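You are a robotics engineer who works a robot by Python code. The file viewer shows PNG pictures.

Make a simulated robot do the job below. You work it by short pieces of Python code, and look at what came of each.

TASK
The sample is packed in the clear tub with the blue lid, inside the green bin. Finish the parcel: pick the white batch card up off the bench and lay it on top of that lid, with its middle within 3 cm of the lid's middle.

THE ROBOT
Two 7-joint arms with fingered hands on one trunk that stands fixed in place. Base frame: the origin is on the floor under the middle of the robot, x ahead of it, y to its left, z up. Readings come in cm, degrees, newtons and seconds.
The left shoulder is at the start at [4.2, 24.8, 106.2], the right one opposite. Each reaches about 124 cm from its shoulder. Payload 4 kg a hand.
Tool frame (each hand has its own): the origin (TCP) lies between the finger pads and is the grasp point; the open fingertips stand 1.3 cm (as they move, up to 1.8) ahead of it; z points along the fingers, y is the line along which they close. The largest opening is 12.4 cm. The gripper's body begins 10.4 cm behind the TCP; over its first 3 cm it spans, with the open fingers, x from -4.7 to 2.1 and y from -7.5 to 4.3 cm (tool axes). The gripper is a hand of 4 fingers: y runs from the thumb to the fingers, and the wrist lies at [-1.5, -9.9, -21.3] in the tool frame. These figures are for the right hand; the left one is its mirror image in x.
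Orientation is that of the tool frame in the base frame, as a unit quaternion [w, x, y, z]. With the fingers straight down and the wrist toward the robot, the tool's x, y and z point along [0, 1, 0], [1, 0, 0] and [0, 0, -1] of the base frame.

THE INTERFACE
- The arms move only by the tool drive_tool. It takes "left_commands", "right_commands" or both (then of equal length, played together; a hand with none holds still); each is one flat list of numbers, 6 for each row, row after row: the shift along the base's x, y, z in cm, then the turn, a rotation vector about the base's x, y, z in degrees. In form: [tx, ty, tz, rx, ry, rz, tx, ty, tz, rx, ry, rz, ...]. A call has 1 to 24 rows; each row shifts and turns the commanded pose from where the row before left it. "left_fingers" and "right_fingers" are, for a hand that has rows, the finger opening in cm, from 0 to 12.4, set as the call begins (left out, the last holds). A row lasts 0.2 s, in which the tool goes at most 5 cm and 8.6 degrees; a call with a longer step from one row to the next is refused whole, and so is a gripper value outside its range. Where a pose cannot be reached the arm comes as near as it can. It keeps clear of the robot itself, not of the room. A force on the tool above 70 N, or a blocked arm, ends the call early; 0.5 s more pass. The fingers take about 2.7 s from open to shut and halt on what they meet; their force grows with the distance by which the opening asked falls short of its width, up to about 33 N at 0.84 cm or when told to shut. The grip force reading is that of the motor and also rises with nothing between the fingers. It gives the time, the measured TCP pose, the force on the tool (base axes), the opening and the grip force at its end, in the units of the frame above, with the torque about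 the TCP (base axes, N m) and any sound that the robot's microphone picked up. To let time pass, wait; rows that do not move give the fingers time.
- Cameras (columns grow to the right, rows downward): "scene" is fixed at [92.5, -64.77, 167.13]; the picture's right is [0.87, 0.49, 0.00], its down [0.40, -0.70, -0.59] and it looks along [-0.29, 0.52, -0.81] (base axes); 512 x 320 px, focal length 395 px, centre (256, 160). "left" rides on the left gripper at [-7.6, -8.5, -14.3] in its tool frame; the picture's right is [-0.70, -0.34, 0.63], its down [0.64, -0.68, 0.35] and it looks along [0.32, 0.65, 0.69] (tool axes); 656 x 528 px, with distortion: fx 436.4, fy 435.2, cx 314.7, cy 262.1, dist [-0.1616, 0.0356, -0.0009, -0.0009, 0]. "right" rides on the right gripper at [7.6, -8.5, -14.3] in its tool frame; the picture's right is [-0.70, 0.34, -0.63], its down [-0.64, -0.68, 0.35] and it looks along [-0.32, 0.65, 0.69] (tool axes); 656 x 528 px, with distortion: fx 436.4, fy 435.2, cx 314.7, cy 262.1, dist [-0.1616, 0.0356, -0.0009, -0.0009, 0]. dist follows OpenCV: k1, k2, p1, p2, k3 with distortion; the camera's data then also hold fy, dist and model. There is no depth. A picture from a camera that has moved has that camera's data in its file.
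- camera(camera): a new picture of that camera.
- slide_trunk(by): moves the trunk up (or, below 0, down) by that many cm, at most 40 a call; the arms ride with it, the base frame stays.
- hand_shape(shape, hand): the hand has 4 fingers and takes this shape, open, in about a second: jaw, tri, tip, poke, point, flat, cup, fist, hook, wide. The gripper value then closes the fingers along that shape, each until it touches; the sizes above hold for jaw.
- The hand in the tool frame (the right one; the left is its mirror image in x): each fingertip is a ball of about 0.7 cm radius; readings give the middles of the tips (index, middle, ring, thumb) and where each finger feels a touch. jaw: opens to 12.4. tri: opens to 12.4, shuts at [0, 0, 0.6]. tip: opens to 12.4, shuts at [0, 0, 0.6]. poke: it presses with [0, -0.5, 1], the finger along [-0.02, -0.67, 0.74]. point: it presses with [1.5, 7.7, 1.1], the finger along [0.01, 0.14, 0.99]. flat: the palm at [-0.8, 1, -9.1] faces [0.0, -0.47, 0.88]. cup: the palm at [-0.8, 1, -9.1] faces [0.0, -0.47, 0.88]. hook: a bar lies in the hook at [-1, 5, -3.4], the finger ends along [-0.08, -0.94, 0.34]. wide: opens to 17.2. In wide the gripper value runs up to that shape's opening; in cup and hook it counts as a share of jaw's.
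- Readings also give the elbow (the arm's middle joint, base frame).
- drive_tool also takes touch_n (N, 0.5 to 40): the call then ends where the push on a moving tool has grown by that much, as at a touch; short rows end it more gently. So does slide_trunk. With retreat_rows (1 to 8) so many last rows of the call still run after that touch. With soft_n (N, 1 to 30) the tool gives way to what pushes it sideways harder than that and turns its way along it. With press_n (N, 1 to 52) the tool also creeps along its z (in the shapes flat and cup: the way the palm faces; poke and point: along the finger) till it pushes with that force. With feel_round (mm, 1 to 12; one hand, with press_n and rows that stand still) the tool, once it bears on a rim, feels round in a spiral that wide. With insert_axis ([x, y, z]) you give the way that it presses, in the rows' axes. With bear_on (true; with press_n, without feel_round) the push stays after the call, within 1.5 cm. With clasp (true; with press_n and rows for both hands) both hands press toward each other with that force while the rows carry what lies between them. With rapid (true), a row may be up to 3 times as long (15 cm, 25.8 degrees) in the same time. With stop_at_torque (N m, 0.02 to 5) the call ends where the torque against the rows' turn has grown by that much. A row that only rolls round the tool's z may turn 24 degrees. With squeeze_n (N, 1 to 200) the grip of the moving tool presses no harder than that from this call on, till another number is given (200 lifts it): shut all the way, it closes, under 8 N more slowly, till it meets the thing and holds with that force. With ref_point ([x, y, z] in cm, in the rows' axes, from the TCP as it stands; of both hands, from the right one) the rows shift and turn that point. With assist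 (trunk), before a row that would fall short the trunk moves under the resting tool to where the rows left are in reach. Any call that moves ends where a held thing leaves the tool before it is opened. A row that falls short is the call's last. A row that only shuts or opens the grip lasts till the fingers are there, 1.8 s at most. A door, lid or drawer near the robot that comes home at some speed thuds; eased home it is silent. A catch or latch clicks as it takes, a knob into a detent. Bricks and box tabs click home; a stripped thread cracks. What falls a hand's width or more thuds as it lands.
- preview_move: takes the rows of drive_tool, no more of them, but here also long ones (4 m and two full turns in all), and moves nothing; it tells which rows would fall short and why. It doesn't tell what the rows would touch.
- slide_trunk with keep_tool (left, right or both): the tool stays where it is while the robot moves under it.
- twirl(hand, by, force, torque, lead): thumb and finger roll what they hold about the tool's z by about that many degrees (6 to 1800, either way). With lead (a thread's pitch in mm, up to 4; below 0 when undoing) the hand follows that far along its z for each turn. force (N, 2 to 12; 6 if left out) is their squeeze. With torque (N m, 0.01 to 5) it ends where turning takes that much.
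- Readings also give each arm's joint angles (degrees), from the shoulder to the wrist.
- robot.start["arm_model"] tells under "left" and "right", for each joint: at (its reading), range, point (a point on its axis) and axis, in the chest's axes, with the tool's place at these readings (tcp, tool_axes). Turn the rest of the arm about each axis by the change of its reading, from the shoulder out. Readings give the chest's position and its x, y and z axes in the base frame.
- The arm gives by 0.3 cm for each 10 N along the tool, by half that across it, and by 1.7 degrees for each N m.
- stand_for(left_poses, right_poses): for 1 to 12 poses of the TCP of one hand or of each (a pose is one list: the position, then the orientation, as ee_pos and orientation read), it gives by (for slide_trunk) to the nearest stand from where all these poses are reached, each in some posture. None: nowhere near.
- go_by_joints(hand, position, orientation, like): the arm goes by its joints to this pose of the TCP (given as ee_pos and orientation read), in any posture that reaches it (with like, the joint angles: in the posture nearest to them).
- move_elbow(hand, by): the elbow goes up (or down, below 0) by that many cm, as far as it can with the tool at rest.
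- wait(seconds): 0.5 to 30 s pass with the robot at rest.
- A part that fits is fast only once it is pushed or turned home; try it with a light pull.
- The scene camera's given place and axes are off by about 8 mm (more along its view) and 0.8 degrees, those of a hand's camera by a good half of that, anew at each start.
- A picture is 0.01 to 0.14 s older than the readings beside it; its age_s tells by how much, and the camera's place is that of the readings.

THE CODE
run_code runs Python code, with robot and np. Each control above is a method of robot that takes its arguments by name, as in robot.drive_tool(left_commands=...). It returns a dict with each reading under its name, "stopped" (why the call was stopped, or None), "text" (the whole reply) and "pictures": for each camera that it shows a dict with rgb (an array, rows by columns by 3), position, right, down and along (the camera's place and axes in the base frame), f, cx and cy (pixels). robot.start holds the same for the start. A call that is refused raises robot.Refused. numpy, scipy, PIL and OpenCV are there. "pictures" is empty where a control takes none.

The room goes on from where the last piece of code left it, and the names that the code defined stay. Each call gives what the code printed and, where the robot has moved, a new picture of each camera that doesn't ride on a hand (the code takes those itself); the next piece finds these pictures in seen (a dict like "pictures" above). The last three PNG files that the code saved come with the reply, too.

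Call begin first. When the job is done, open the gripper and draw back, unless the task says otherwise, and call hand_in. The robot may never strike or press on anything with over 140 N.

Request:
begin()

```text
The code runs in /workdir/runs/start0.
time_s: 0.0
left_ee_pos: [68.89, 2.64, 113.23]
left_orientation: [0.0, 0.707, 0.707, -0.001]
left_force: [0.1, 0.0, 0.3]
left_torque: [-0.02, -0.01, -0.04]
left_grip_width: 12.34
left_finger_force: 0.0
left_shape: jaw
left_fingertips: [[-0.79, 6.87, 0.49], [0.89, 6.8, 0.47], [2.56, 7.0, 0.08], [0.07, -6.86, 0.08]]
left_joint angles: [102.5, 27.3, -59.8, 108.4, 64.7, -110.1, 68.7]
left_elbow: [51.37, 46.1, 111.45]
right_ee_pos: [58.08, -55.2, 112.23]
right_orientation: [-0.001, 0.707, 0.707, 0.001]
right_force: [-0.6, 0.7, 0.1]
right_torque: [0.01, -0.04, 0.02]
right_grip_width: 12.38
right_finger_force: 0.1
right_shape: jaw
right_fingertips: [[0.83, 6.95, 0.5], [-0.91, 6.94, 0.51], [-2.55, 6.96, 0.03], [0.09, -6.93, 0.09]]
right_joint angles: [63.0, 73.3, -10.6, 114.1, 77.9, -102.8, 26.7]
right_elbow: [19.0, -74.43, 99.88]
trunk travel left (down, up): [-22.5, 25.3]
chest position: [0.77, -0.31, 106.58]
chest axes: [[0.9875, 0.0003, -0.1578], [0.0002, 1.0, 0.0029], [0.1578, -0.0029, 0.9875]]
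at 0 s; pictures: scene
```

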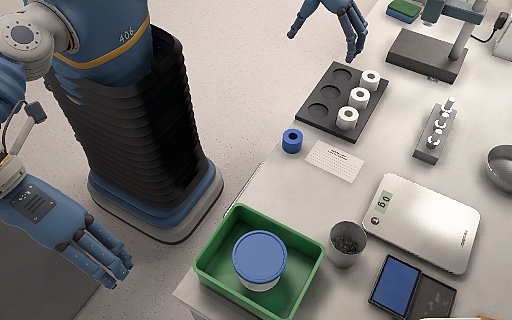

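```python
from PIL import Image
import cv2, json
print({k:(v if k not in('pictures','text') else None) for k,v in robot.start.items()})
def save(p,name,scale=1,crop=None):
    im=Image.fromarray(p['rgb'] if isinstance(p,dict) else p)
    if crop: im=im.crop(crop)
    if scale!=1: im=im.resize((int(im.width*scale),int(im.height*scale)),Image.BICUBIC)
    im.save(name)
P={}
for c in ['scene','left','right']:
    r=robot.camera(camera=c)
    P[c]=r['pictures'][c]
    print(c,{k:v for k,v in P[c].items() if k!='rgb'})
save(P['scene'],'scene.png',3)
save(P['left'],'left.png',1.5)
save(P['right'],'right.png',1.5)
```

```text
{'stopped': None, 'text': None, 'time_s': 0.0, 'left_ee_pos': [68.89, 2.64, 113.23], 'left_orientation': [0.0, 0.707, 0.707, -0.001], 'left_force': [0.1, 0.0, 0.3], 'left_torque': [-0.02, -0.01, -0.04], 'left_grip_width': 12.34, 'left_finger_force': 0.0, 'left_shape': 'jaw', 'left_fingertips': [[-0.79, 6.87, 0.49], [0.89, 6.8, 0.47], [2.56, 7.0, 0.08], [0.07, -6.86, 0.08]], 'left_joint angles': [102.5, 27.3, -59.8, 108.4, 64.7, -110.1, 68.7], 'left_elbow': [51.37, 46.1, 111.45], 'right_ee_pos': [58.08, -55.2, 112.23], 'right_orientation': [-0.001, 0.707, 0.707, 0.001], 'right_force': [-0.6, 0.7, 0.1], 'right_torque': [0.01, -0.04, 0.02], 'right_grip_width': 12.38, 'right_finger_force': 0.1, 'right_shape': 'jaw', 'right_fingertips': [[0.83, 6.95, 0.5], [-0.91, 6.94, 0.51], [-2.55, 6.96, 0.03], [0.09, -6.93, 0.09]], 'right_joint angles': [63.0, 73.3, -10.6, 114.1, 77.9, -102.8, 26.7], 'right_elbow': [19.0, -74.43, 99.88], 'trunk travel left (down, up)': [-22.5, 25.3], 'chest position': [0.77, -0.31, 106.58], 'chest axes': [[0.9875, 0.0003, -0.1578], [0.0002, 1.0, 0.0029], [0.1578, -0.0029, 0.9875]], 'pictures': None, 'arm_model': {'left': {'at': [102.53, 27.25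, -59.82, 108.35, 64.65, -110.12, 68.67], 'range': [[-66.0, 170.0], [-23.0, 147.0], [-147.0, 147.0], [2.0, 144.0], [-164.0, 164.0], [-115.0, 115.0], [-172.0, 172.0]], 'point': [[3.46, 16.59, 0.09], [3.46, 25.12, 0.07], [16.99, 32.26, 3.12], [49.56, 46.13, 12.37], [52.68, 33.44, 21.23], [52.27, 4.97, 37.19], [56.24, 4.95, 33.39]], 'axis': [[-0.0005, -1.0, 0.0029], [-0.2217, 0.0029, 0.9751], [-0.8671, -0.4581, -0.1958], [0.4159, -0.4494, -0.7906], [0.0128, 0.8722, -0.489], [-0.6437, -0.367, -0.6715], [-0.7228, 0.0036, 0.691]], 'slides': [False, False, False, False, False, False, False], 'tcp': [65.49, 3.37, 17.75], 'tool_axes': [[0.0001, 1.0, -0.0051], [0.9869, 0.0007, 0.1614], [0.1614, -0.005, -0.9869]]}, 'right': {'at': [63.03, 73.27, -10.63, 114.12, 77.94, -102.81, 26.73], 'range': [[-66.0, 170.0], [-23.0, 147.0], [-147.0, 147.0], [2.0, 144.0], [-164.0, 164.0], [-115.0, 115.0], [-172.0, 172.0]], 'point': [[3.44, -15.96, 0.19], [3.44, -24.49, 0.21], [7.45, -39.44, -1.76], [18.99, -74.12, -3.45], [27.53, -70.44, 9.31], [41.96, -56.02, 34.79], [45.93, -56.04, 30.99]], 'axis': [[-0.0005, -1.0, 0.0029], [-0.4491, -0.0024, -0.8935], [0.2568, -0.9582, -0.1265], [-0.7582, -0.2809, 0.5884], [0.4421, 0.4419, 0.7806], [0.3103, -0.8918, 0.3291], [0.7227, -0.0037, -0.6912]], 'slides': [False, False, False, False, False, False, False], 'tcp': [55.17, -54.62, 15.34], 'tool_axes': [[0.0006, 1.0, -0.0046], [0.9869, 0.0001, 0.1612], [0.1612, -0.0047, -0.9869]]}}}
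scene {'position': array([ 92.5 , -64.77, 167.13]), 'right': array([0.8689, 0.495 , 0.    ]), 'down': array([ 0.3985, -0.6995, -0.5932]), 'along': array([-0.2936,  0.5155, -0.805 ]), 'f': 395.0, 'cx': 256.0, 'cy': 160.0, 'age_s': 0.084}
left {'position': array([ 60.31,  -4.78, 127.58]), 'right': array([-0.3385, -0.6959, -0.6333]), 'down': array([-0.6819,  0.6452, -0.3446]), 'along': array([ 0.6484,  0.3153, -0.6929]), 'f': 436.4, 'cx': 314.7, 'cy': 262.1, 'fy': 435.2, 'dist': array([-0.1616,  0.0356, -0.0009, -0.0009,  0.    ]), 'model': 'radial', 'age_s': 0.019}
right {'position': array([ 49.63, -47.79, 126.26]), 'right': array([ 0.3387, -0.697 ,  0.632 ]), 'down': array([-0.6822, -0.6446, -0.3452]), 'along': array([ 0.6481, -0.3142, -0.6937]), 'f': 436.4, 'cx': 314.7, 'cy': 262.1, 'fy': 435.2, 'dist': array([-0.1616,  0.0356, -0.0009, -0.0009,  0.    ]), 'model': 'radial', 'age_s': 0.037}
at 0 s; pictures: scene.png, left.png, right.png
```

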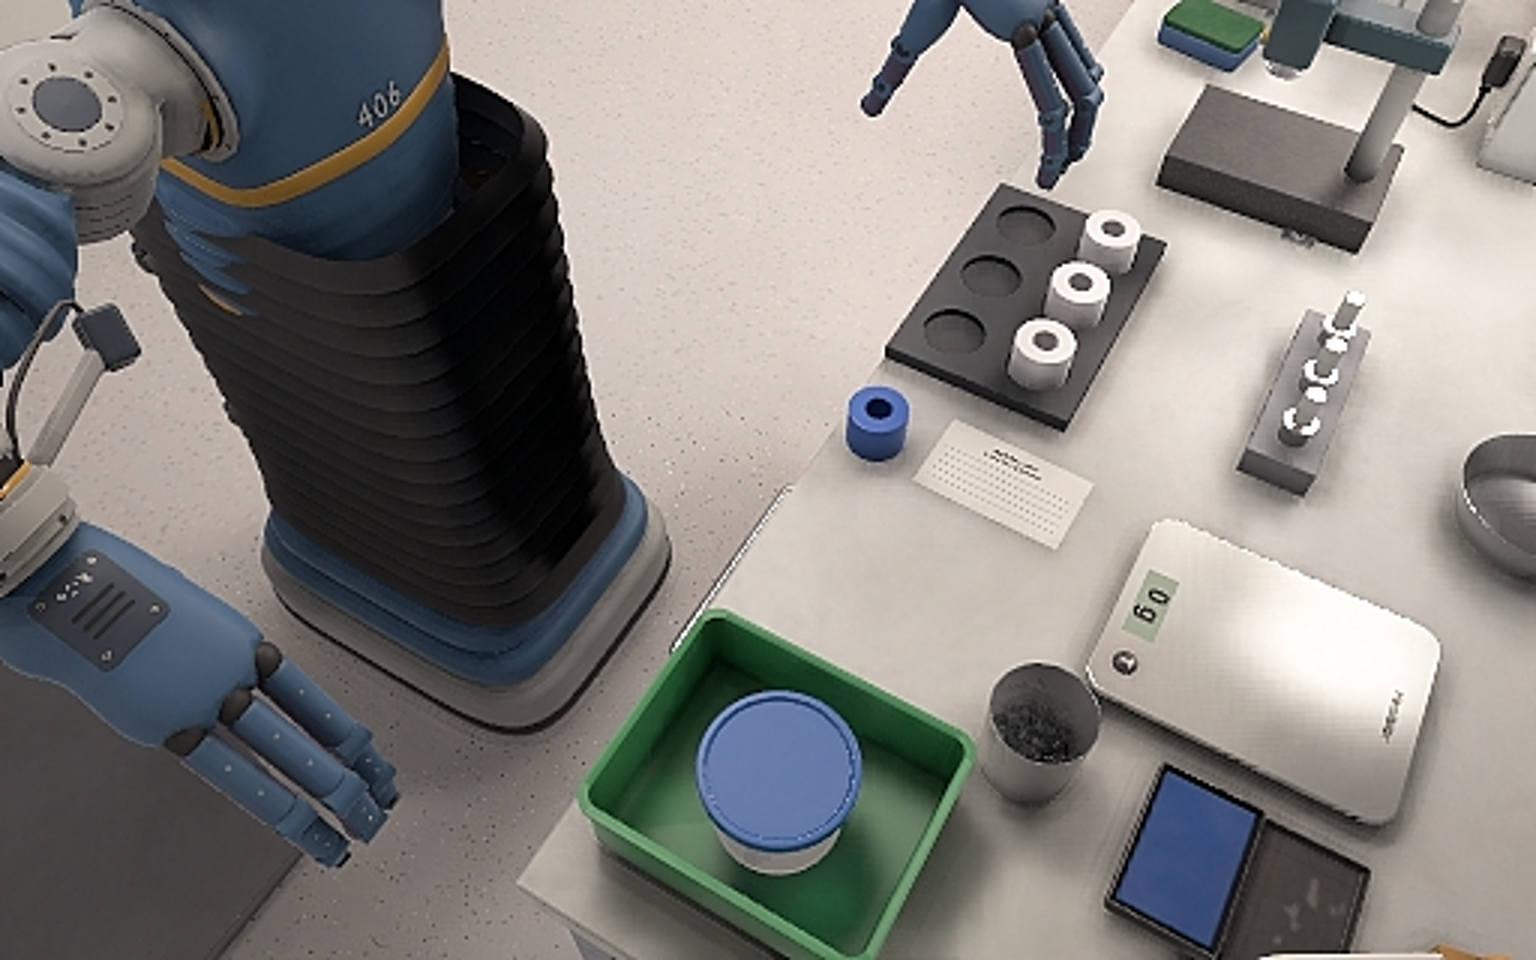

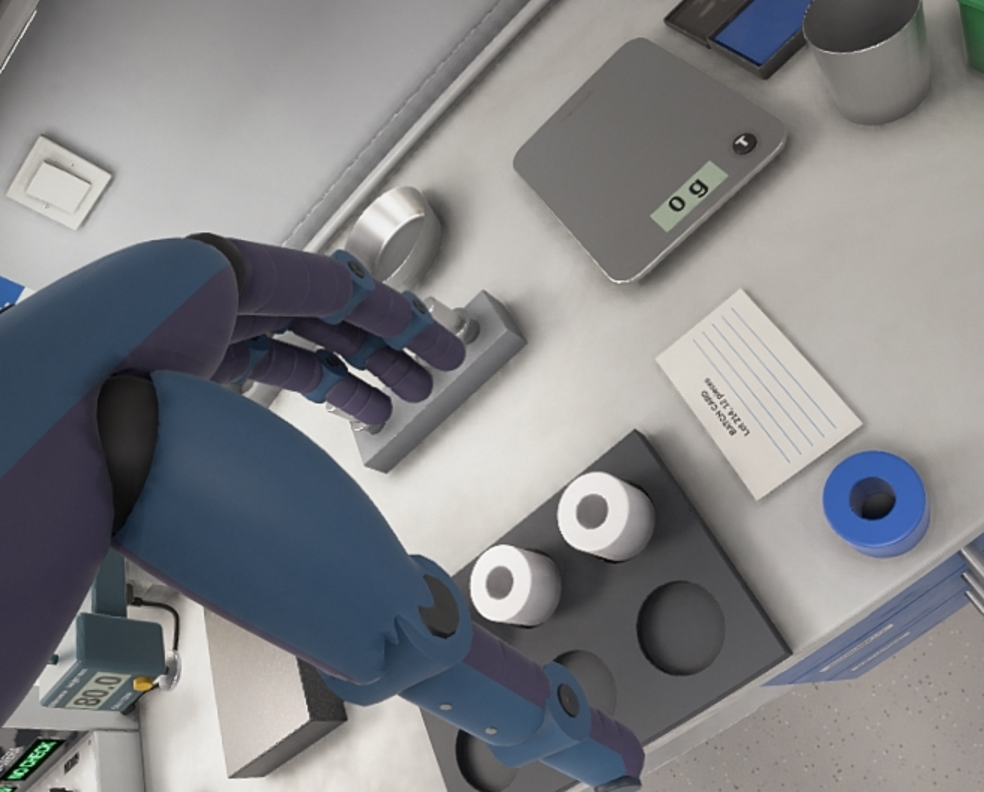

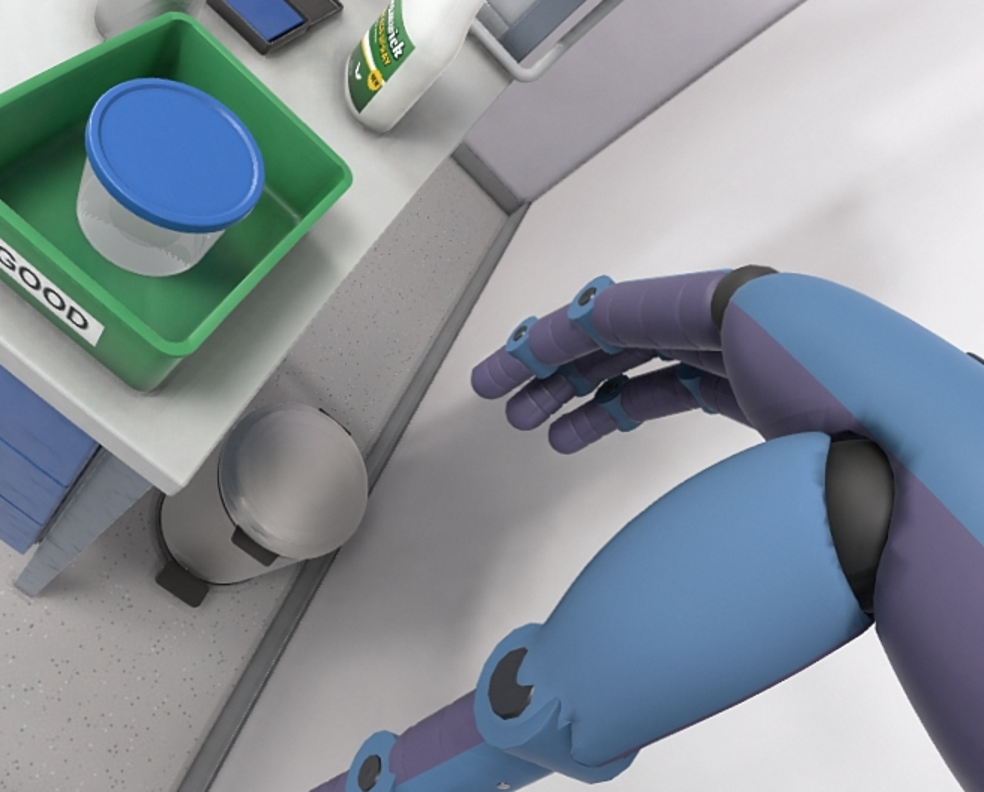

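```python
def ray(p,u,v):
    if 'dist' in p and p.get('dist') is not None:
        K=np.array([[p['f'],0,p['cx']],[0,p.get('fy',p['f']),p['cy']],[0,0,1.]])
        x,y=cv2.undistortPointsIter(np.array([[[u,v]]],float),K,np.array(p['dist'],float),None,None,(3,100,1e-9))[0,0]
    else:
        x,y=(u-p['cx'])/p['f'],(v-p['cy'])/p['f']
    d=np.array(p['along'])+x*np.array(p['right'])+y*np.array(p['down'])
    return np.array(p['position'],float),d/np.linalg.norm(d)
def onz(p,u,v,z):
    o,d=ray(p,u,v); return o+d*(z-o[2])/d[2]
def tri(obs):
    A=np.zeros((3,3));b=np.zeros(3);R=[]
    for p,u,v in obs:
        o,d=ray(p,u,v);M=np.eye(3)-np.outer(d,d);A+=M;b+=M@o;R.append((o,M))
    X=np.linalg.solve(A,b)
    return X,[np.linalg.norm(M@(X-o)) for o,M in R]
def proj(p,X):
    X=np.array(X,float)-np.array(p['position'])
    x,y=X@np.array(p['right'])/(X@np.array(p['along'])),X@np.array(p['down'])/(X@np.array(p['along']))
    if 'dist' in p:
        k1,k2,p1,p2,k3=p['dist'];r2=x*x+y*y;f=1+k1*r2+k2*r2*r2+k3*r2**3
        x,y=x*f+2*p1*x*y+p2*(r2+2*x*x),y*f+p1*(r2+2*y*y)+2*p2*x*y
    return np.array([p['cx']+p['f']*x,p['cy']+p.get('fy',p['f'])*y])
sc=[(955,420),(1093,483),(1057,549),(914,482)]
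lf=[(758,499),(656,358),(742,289),(862,424)]
for a,b in zip(sc,lf):
    X,e=tri([(P['scene'],(a[0]+.5)/3-.5,(a[1]+.5)/3-.5),(P['left'],(b[0]+.5)/1.5-.5,(b[1]+.5)/1.5-.5)])
    print(X.round(2),np.round(e,2))
print('lid',tri([(P['scene'],779/3,767/3),(P['right'],175/1.5,152/1.5)]))
print('roll',tri([(P['scene'],878/3,408/3),(P['left'],874/1.5,500/1.5)]))
print('corner',tri([(P['scene'],518/3,882/3),(P['right'],175/1.5,490/1.5)]))
save(P['scene'],'a.png',8,(270,110,390,200))
save(P['left'],'b.png',4,(400,170,656,420))
```

```text
[74.53 -0.78 88.49] [0.12 0.12]
[87.19 -1.14 88.41] [0.17 0.17]
[86.98 -8.66 88.25] [0.12 0.12]
[74.31 -8.21 88.15] [0.19 0.19]
lid (array([ 77.89483122, -37.61656257,  93.83385435]), [np.float64(0.05556573044430777), np.float64(0.05556573044431332)])
roll (array([69.44243009, -5.7606942 , 92.09983255]), [np.float64(0.1110984254337708), np.float64(0.11109842543376768)])
corner (array([ 64.68697569, -50.89697273,  85.46287723]), [np.float64(0.2430119797771895), np.float64(0.2430119797771838)])
at 0 s; pictures: a.png, b.png
```

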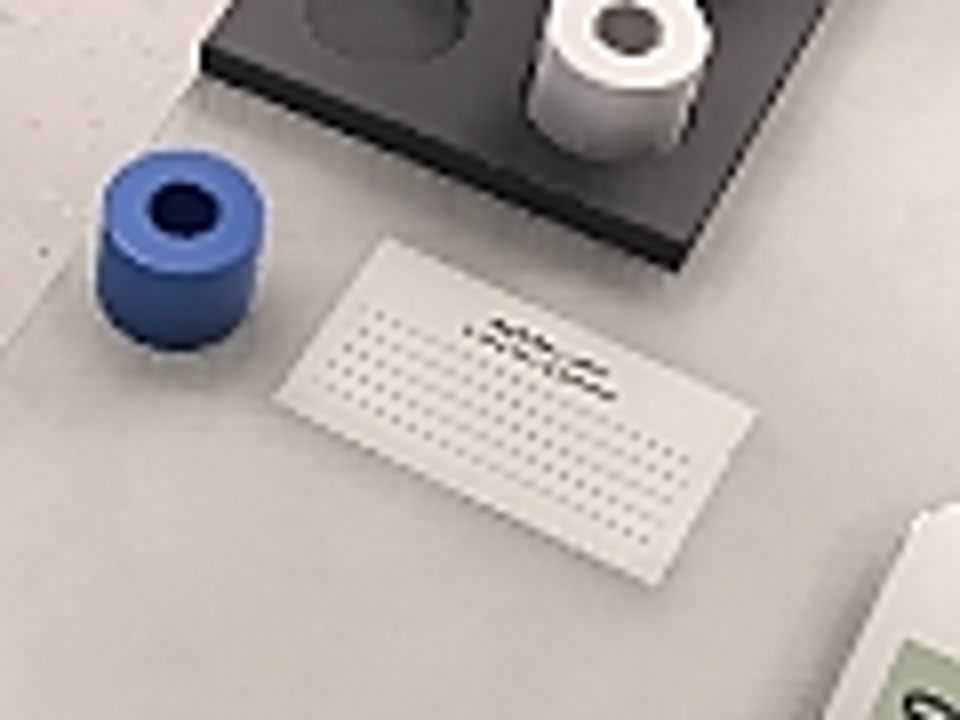

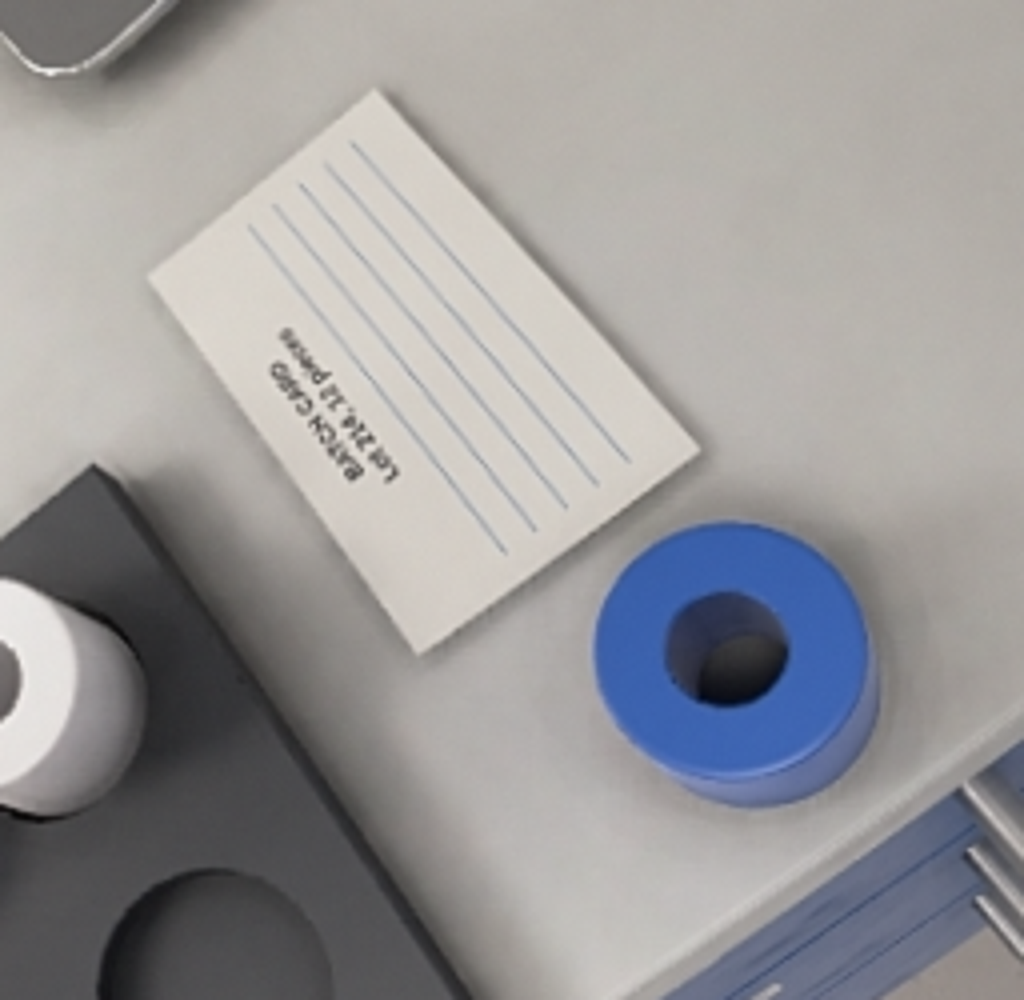

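```python
from scipy.spatial.transform import Rotation as Rot
def q2R(q): return Rot.from_quat([q[1],q[2],q[3],q[0]])
def R2q(R):
    q=R.as_quat(); return [q[3],q[0],q[1],q[2]]
last=dict(robot.start)
def upd(r):
    for k,v in r.items():
        if k.startswith('left') or k.startswith('right') or k.startswith('chest') or k=='time_s': last[k]=v
    return r
def pose(h): return np.array(last[h+'_ee_pos'],float),q2R(last[h+'_orientation'])
def brief(r,h):
    print('stopped:',r.get('stopped'),'| pos',r.get(h+'_ee_pos'),'q',r.get(h+'_orientation'),'F',r.get(h+'_force'),'w',r.get(h+'_grip_width'),'gf',r.get(h+'_finger_force'))
def rows_to(h,p=None,R=None,step=2.5,astep=5):
    p0,R0=pose(h)
    d=np.zeros(3) if p is None else np.array(p,float)-p0
    rv=np.zeros(3) if R is None else (R*R0.inv()).as_rotvec(degrees=True)
    n=max(1,int(np.ceil(max(np.linalg.norm(d)/step,np.linalg.norm(rv)/astep))))
    return [list(map(float,np.r_[d/n,rv/n]))]*n
def drive(h,rows,fingers=None,quiet=False,**kw):
    r=None
    for i in range(0,len(rows),24):
        a={h+'_commands':[float(x) for row in rows[i:i+24] for x in row]}
        if fingers is not None and i==0: a[h+'_fingers']=fingers
        r=upd(robot.drive_tool(**a,**kw))
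        if r['stopped']: break
    if not quiet: brief(r,h)
    return r
def go(h,p=None,R=None,step=2.5,astep=5,**kw): return drive(h,rows_to(h,p,R,step,astep),**kw)
def cam(c): return robot.camera(camera=c)['pictures'][c]
DOWN=Rot.from_matrix(np.array([[0,1,0],[1,0,0],[0,0,-1]]).T)
V={'L0':P['left'],'R0':P['right'],'S0':P['scene']}
r=go('right',[64,-45,113],DOWN); print(r['text'])
V['R1']=cam('right')
r=go('right',[66,-32,113],DOWN)
V['R2']=cam('right')
r=go('right',[66,-22,112],DOWN)
V['R3']=cam('right')
for k in ['R1','R2','R3']: save(V[k],k+'.png',2)
```

```text
stopped: None | pos [63.99, -44.98, 113.2] q [-0.001, 0.707, 0.707, 0.001] F [-0.4, -0.8, 0.1] w 12.38 gf 0.0
time_s: 2.2
left_ee_pos: [68.9, 2.67, 113.23]
left_orientation: [-0.001, 0.707, 0.707, -0.001]
left_force: [-0.6, -0.4, 0.1]
left_torque: [0.02, 0.0, 0.01]
left_grip_width: 12.34
left_finger_force: 0.1
left_shape: jaw
left_fingertips: [[-0.79, 6.87, 0.49], [0.89, 6.8, 0.47], [2.56, 7.0, 0.08], [0.07, -6.86, 0.08]]
left_joint angles: [102.8, 27.1, -59.8, 108.3, 64.7, -110.3, 68.6]
left_elbow: [52.07, 45.76, 111.22]
right_ee_pos: [63.99, -44.98, 113.2]
right_orientation: [-0.001, 0.707, 0.707, 0.001]
right_force: [-0.4, -0.8, 0.1]
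right_torque: [0.02, -0.01, 0.04]
right_grip_width: 12.38
right_finger_force: 0.0
right_shape: jaw
right_fingertips: [[0.83, 6.95, 0.5], [-0.91, 6.94, 0.51], [-2.55, 6.96, 0.03], [0.09, -6.93, 0.09]]
right_joint angles: [82.3, 64.0, -31.3, 113.5, 73.5, -105.0, 36.0]
right_elbow: [28.53, -70.77, 102.0]
right joints allow a turn about the tool's z of: [130.0, -160.0]
trunk travel left (down, up): [-22.5, 25.3]
chest position: [0.77, -0.39, 106.39]
chest axes: [[0.9871, 0.0005, -0.1598], [-0.0001, 1.0, 0.0024], [0.1598, -0.0023, 0.9871]]
stopped: None | pos [65.83, -32.04, 113.16] q [0.002, 0.709, 0.706, -0.002] F [-0.9, 0.6, 0.4] w 12.38 gf 0.1
stopped: None | pos [66.26, -21.76, 111.84] q [0.002, 0.709, 0.706, -0.003] F [0.0, 0.0, -0.3] w 12.38 gf 0.1
at 6 s; pictures: scene, R1.png, R2.png, R3.png
```

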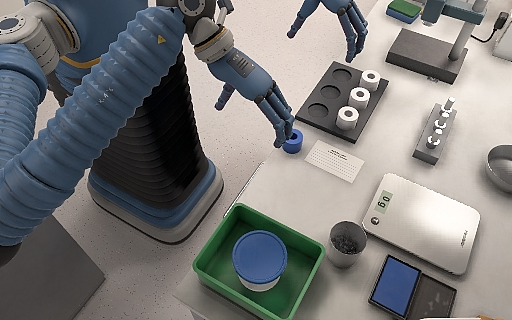

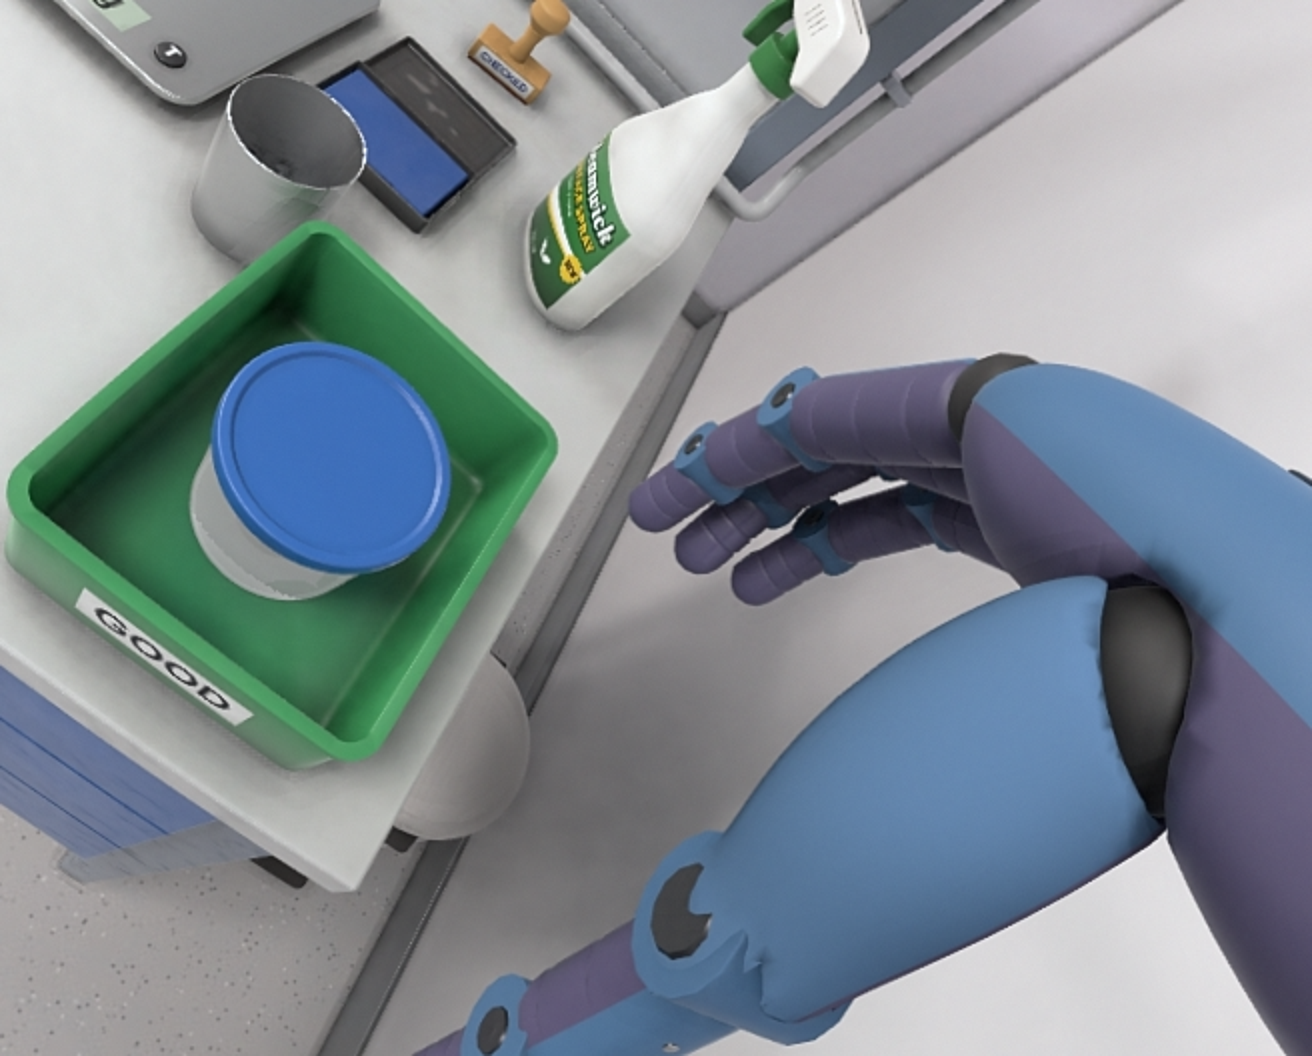

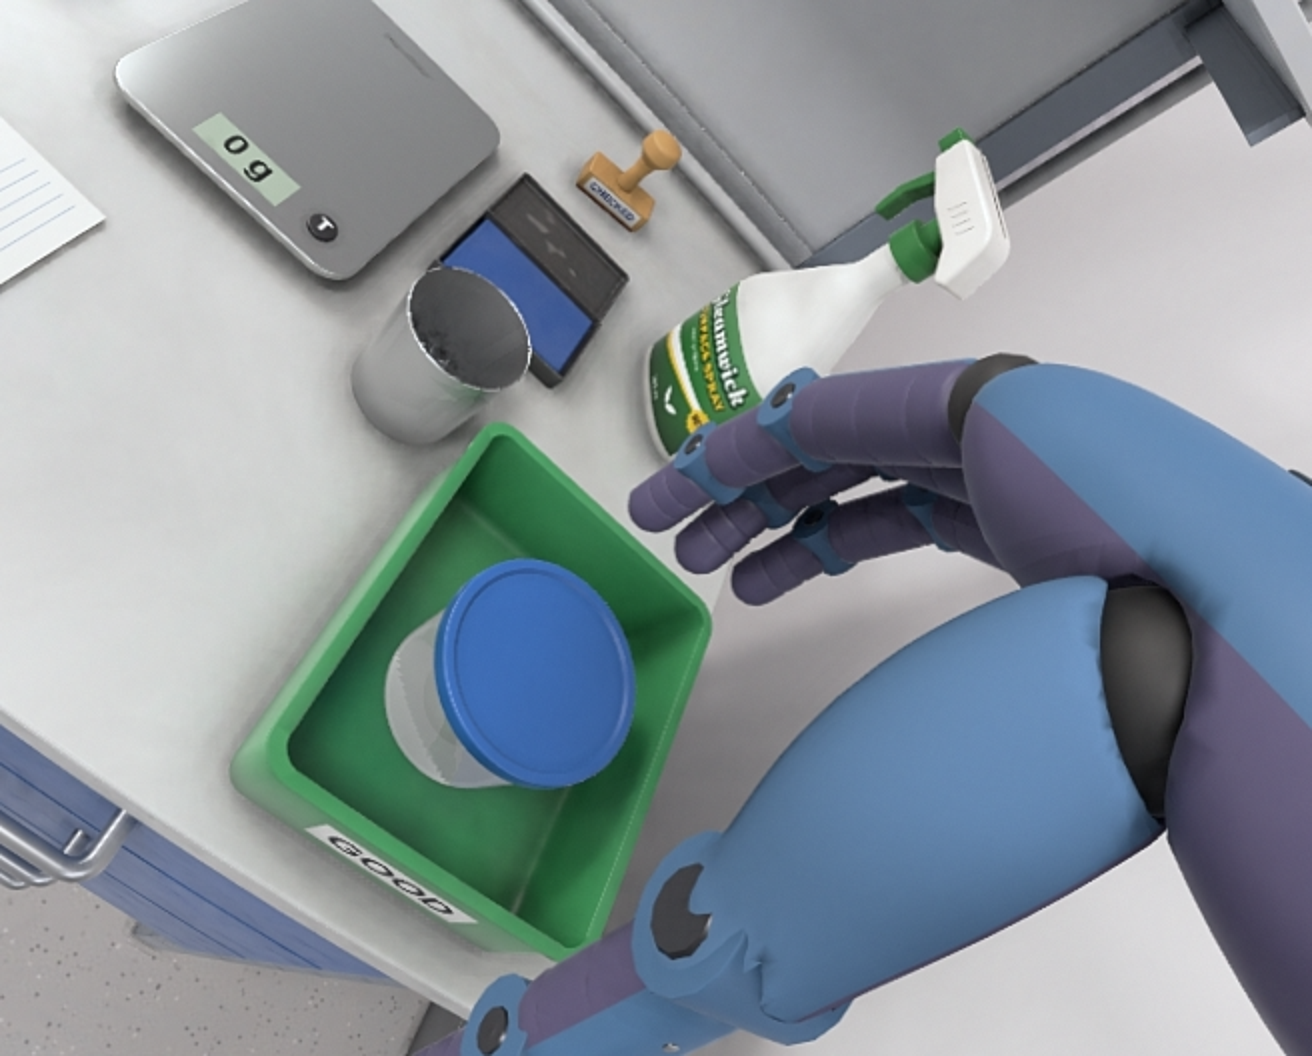

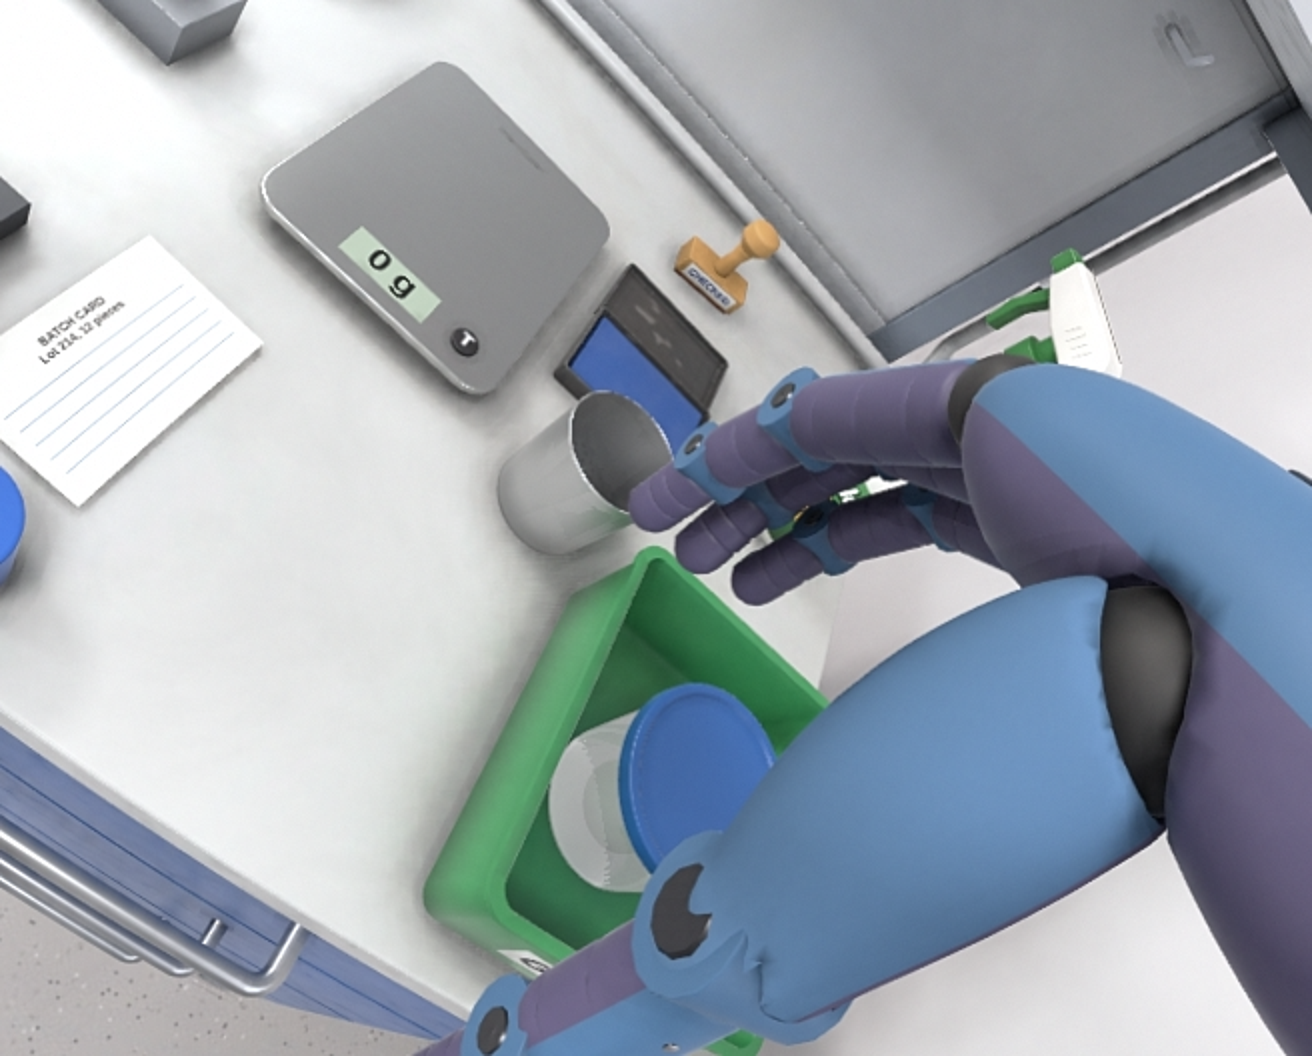

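```python
def T(*obs):
    o=[(V[k],(u+.5)/s-.5,(v+.5)/s-.5) for k,u,v,s in obs]
    X,e=tri(o); return X.round(2),np.round(e,2)
print('card far right',T(('R2',105,217,2),('R3',263,344,2),('L0',742,289,1.5)))
print('card near right',T(('R3',79,506,2),('L0',862,424,1.5)))
print('card far left',T(('R3',148,235,2),('L0',656,358,1.5)))
print('T button',T(('R1',171,53,2),('R2',320,226,2),('R3',464,342,2),('L0',744,144,1.5)))
print('T button R only',T(('R1',171,53,2),('R2',320,226,2),('R3',464,342,2)))
print('bin far left rim',T(('R0',180,20,1.5),('R1',318,230,2),('R2',498,430,2),('R3',652,553,2)))
print('bin far right rim',T(('R0',347,178,1.5),('R1',549,440,2),('R2',705,620,2)))
print('bin near right rim',T(('R0',178,348,1.5),('R1',355,750,2),('R2',575,955,2)))
print('bin near left rim',T(('R1',20,490,2),('R2',278,755,2),('R3',496,900,2)))
print('bench corner',T(('R0',178,488,1.5),('R1',354,884,2)))
# lid: fit circle on blue mask
from scipy.optimize import least_squares
def lidcont(p,seed):
    hsv=cv2.cvtColor(p['rgb'],cv2.COLOR_RGB2HSV)
    m=((hsv[...,0]>100)&(hsv[...,0]<120)&(hsv[...,1]>90)&(hsv[...,2]>50)).astype(np.uint8)
    n,l=cv2.connectedComponents(m); m=(l==l[seed[1],seed[0]]).astype(np.uint8)
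    c=max(cv2.findContours(m,cv2.RETR_EXTERNAL,cv2.CHAIN_APPROX_NONE)[0],key=len)[:,0]
    return c
C={'R0':lidcont(V['R0'],(116,100)),'R1':lidcont(V['R1'],(165,228)),'R2':lidcont(V['R2'],(268,337))}
RY={k:[ray(V[k],*map(float,uv)) for uv in c[::4]] for k,c in C.items()}
def res(x):
    out=[]
    for k in RY:
        for o,d in RY[k]:
            X=o+d*(x[2]-o[2])/d[2]; out.append(np.hypot(*(X[:2]-x[:2]))-x[3])
    return out
s=least_squares(res,[78,-37,95,5.5]); print('lid',s.x,np.std(s.fun))
for z in (86,87,88):
    print(z,'edge',[onz(V[k],u/s_,v/s_,z).round(1) for k,u,v,s_ in [('R3',0,712,2),('R3',300,908,2),('R2',0,706,2),('R1',0,640,2),('L0',984,512,1.5),('L0',800,640,1.5)]])
print('handle corner',T(('R2',88,873,2),('R3',258,990,2)))
print('handle root',T(('R2',128,815,2),('R3',298,928,2)))
```

```text
card far right (array([86.36, -8.7 , 87.23]), array([0.62, 0.65, 1.18]))
card near right (array([74.85, -8.26, 84.43]), array([0.91, 0.91]))
card far left (array([87.88, -0.72, 86.06]), array([0.9, 0.9]))
T button (array([ 94.3 , -16.29,  89.24]), array([0.35, 0.49, 0.62, 1.29]))
T button R only (array([ 93.06, -16.58,  89.9 ]), array([0.11, 0.13, 0.07]))
bin far left rim (array([ 86.42, -30.47,  94.64]), array([0.15, 0.06, 0.1 , 0.1 ]))
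bin far right rim (array([ 86.51, -45.96,  94.58]), array([0.12, 0.1 , 0.09]))
bin near right rim (array([ 67.19, -45.93,  94.81]), array([0.07, 0.03, 0.05]))
bin near left rim (array([ 67.17, -30.57,  94.93]), array([0.07, 0.01, 0.06]))
bench corner (array([ 64.51, -51.17,  86.87]), array([0.22, 0.22]))
lid [ 76.84111463 -38.19998715  95.4371135    5.34055699] 0.10006415984628286
86 edge [array([ 64.4, -11.8,  86. ]), array([ 64.6, -26.7,  86. ]), array([ 64.6, -21.6,  86. ]), array([ 64.8, -32.6,  86. ]), array([ 66.9, -10. ,  86. ]), array([67. ,  2.4, 86. ])]
87 edge [array([ 64.2, -11.9,  87. ]), array([ 64.5, -26.4,  87. ]), array([ 64.4, -21.6,  87. ]), array([ 64.6, -32.7,  87. ]), array([66.8, -9.8, 87. ]), array([66.9,  2.2, 87. ])]
88 edge [array([ 64.1, -11.9,  88. ]), array([ 64.3, -26. ,  88. ]), array([ 64.2, -21.7,  88. ]), array([ 64.3, -32.8,  88. ]), array([66.6, -9.7, 88. ]), array([66.7,  2.1, 88. ])]
handle corner (array([ 61.66, -29.23,  78.52]), array([0.18, 0.18]))
handle root (array([ 64.92, -29.04,  79.69]), array([0.04, 0.04]))
at 6 s; pictures: none, as the robot has not moved
```

```python
def tips(h):
    p,R=pose(h); return p+R.apply(np.array(last[h+'_fingertips']))
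def mark(p,pts,name,scale=2,crop=None):
    im=cv2.resize(p['rgb'],None,fx=scale,fy=scale,interpolation=cv2.INTER_CUBIC).copy()
    for X in pts:
        u,v=(proj(p,X)+.5)*scale-.5
        if abs(u)<1e4 and abs(v)<1e4: cv2.drawMarker(im,(int(u),int(v)),(255,0,0),cv2.MARKER_CROSS,12,1)
    if crop: im=im[int(crop[1]*scale):int(crop[3]*scale),int(crop[0]*scale):int(crop[2]*scale)]
    Image.fromarray(im).save(name)
V['L1']=cam('left')
print({k:v for k,v in V['L1'].items() if k!='rgb'})
mark(V['L1'],tips('left'),'a.png'); mark(V['R3'],tips('right'),'b.png')
```

```text
{'position': array([ 60.31,  -4.77, 127.56]), 'right': array([-0.3393, -0.6954, -0.6335]), 'down': array([-0.6822,  0.6455, -0.3432]), 'along': array([ 0.6476,  0.3158, -0.6934]), 'f': 436.4, 'cx': 314.7, 'cy': 262.1, 'fy': 435.2, 'dist': array([-0.1616,  0.0356, -0.0009, -0.0009,  0.    ]), 'model': 'radial', 'age_s': 0.02}
at 6 s; pictures: a.png, b.png
```

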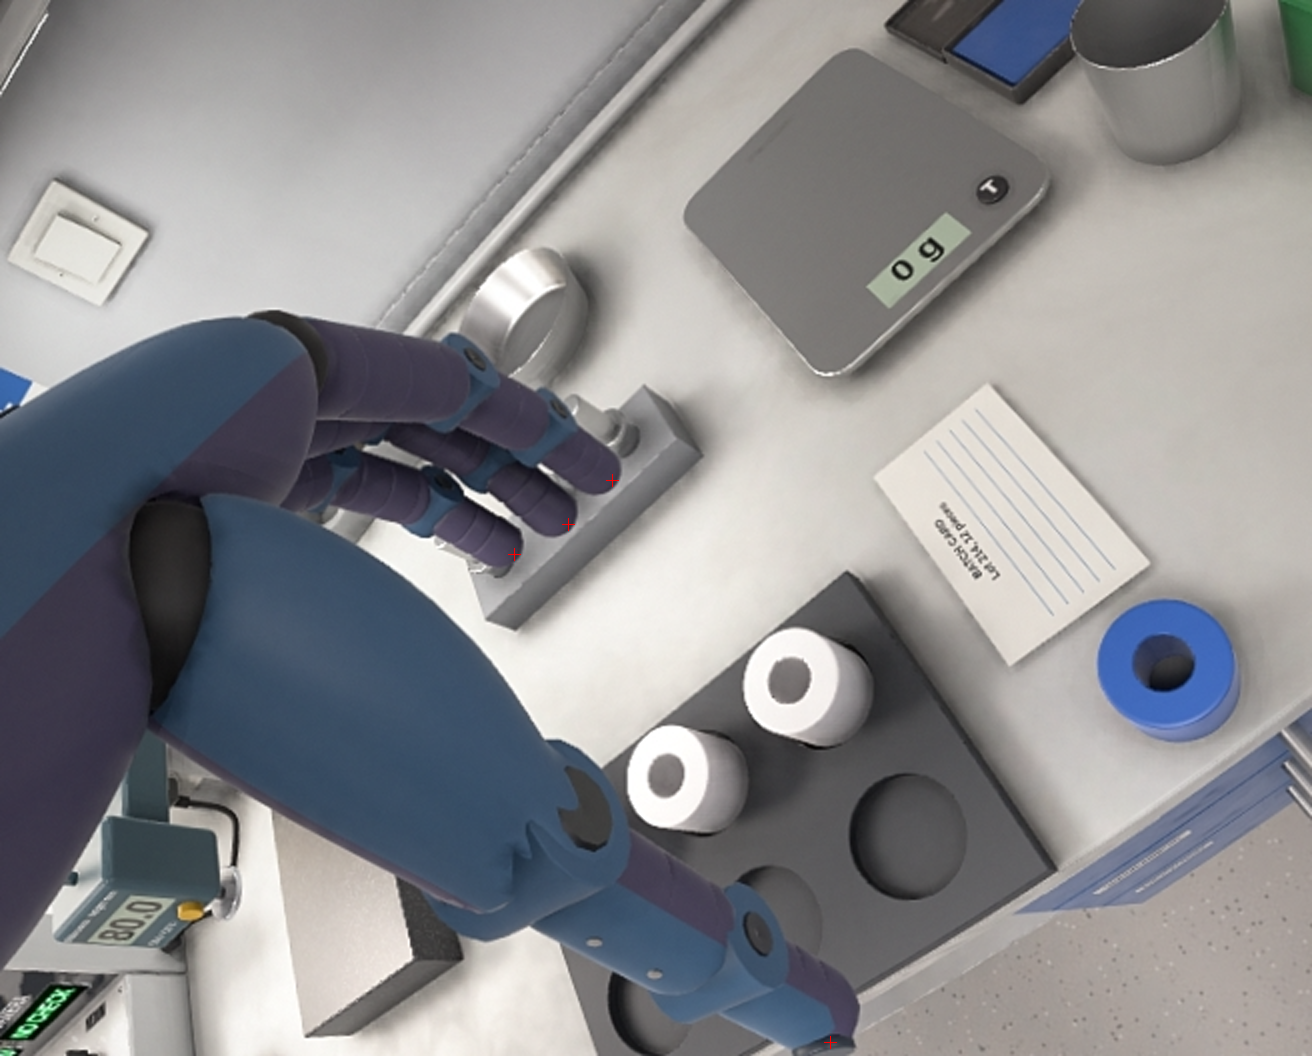

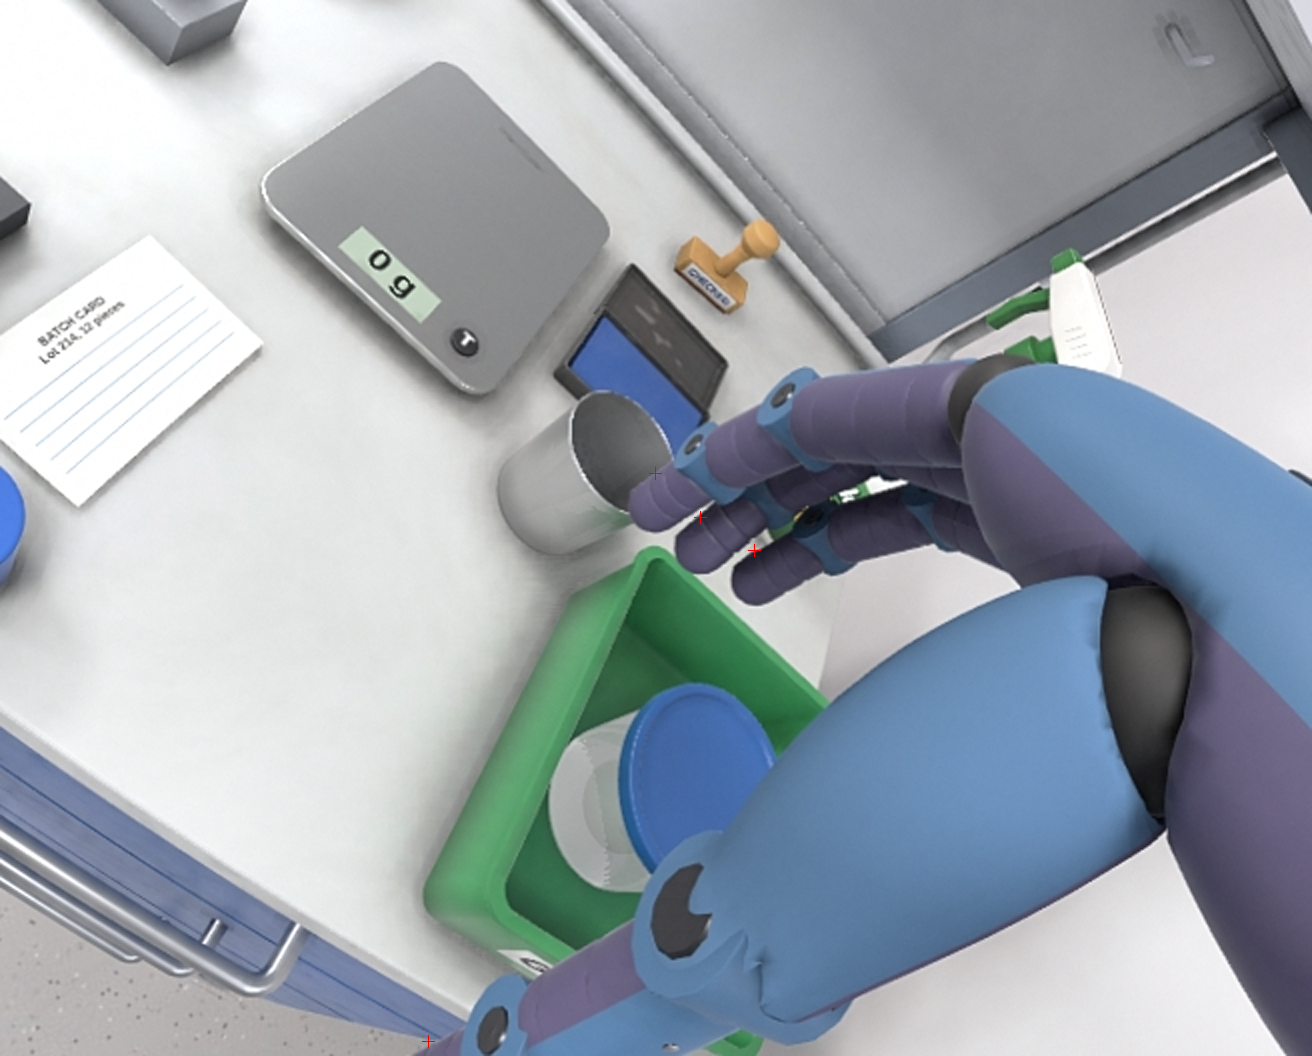

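```python
def yaw(a,R=DOWN): return Rot.from_euler('z',a,degrees=True)*R
TP={'R3':tips('right'),'L1':tips('left')}
r=go('left',[62,16,113],yaw(-25),fingers=4); r=upd(robot.wait(seconds=0.5)); V['L2']=cam('left'); TP['L2']=tips('left')
r=go('right',[68,-22,108],yaw(40),fingers=4); r=upd(robot.wait(seconds=0.5)); V['R4']=cam('right'); TP['R4']=tips('right'); print(last['right_fingertips'])
r=go('right',[74,-19,106],yaw(75),fingers=0.5); r=upd(robot.wait(seconds=0.5)); V['R5']=cam('right'); TP['R5']=tips('right'); print(last['right_fingertips'])
for k in ['L2','R4','R5']: mark(V[k],TP[k],k+'.png')
```

```text
stopped: None | pos [61.92, 16.29, 113.17] q [0.003, 0.844, 0.536, 0.001] F [0.1, 0.7, 0.5] w 4.43 gf 0.1
stopped: None | pos [67.91, -22.23, 108.08] q [-0.002, 0.424, 0.906, 0.001] F [-0.9, 0.3, 0.9] w 3.98 gf 0.1
[[0.82, 2.71, 0.49], [-0.79, 2.71, 0.51], [-2.54, 2.87, -0.06], [-0.01, -2.81, 0.69]]
stopped: None | pos [73.76, -19.19, 106.06] q [0.001, 0.131, 0.991, -0.002] F [-0.4, 1.5, -0.3] w 0.56 gf 0.1
[[0.86, 0.98, 0.51], [-0.93, 1.1, 0.35], [-2.51, 1.11, -0.08], [-0.01, -1.02, 0.7]]
at 14 s; pictures: scene, L2.png, R4.png, R5.png
```

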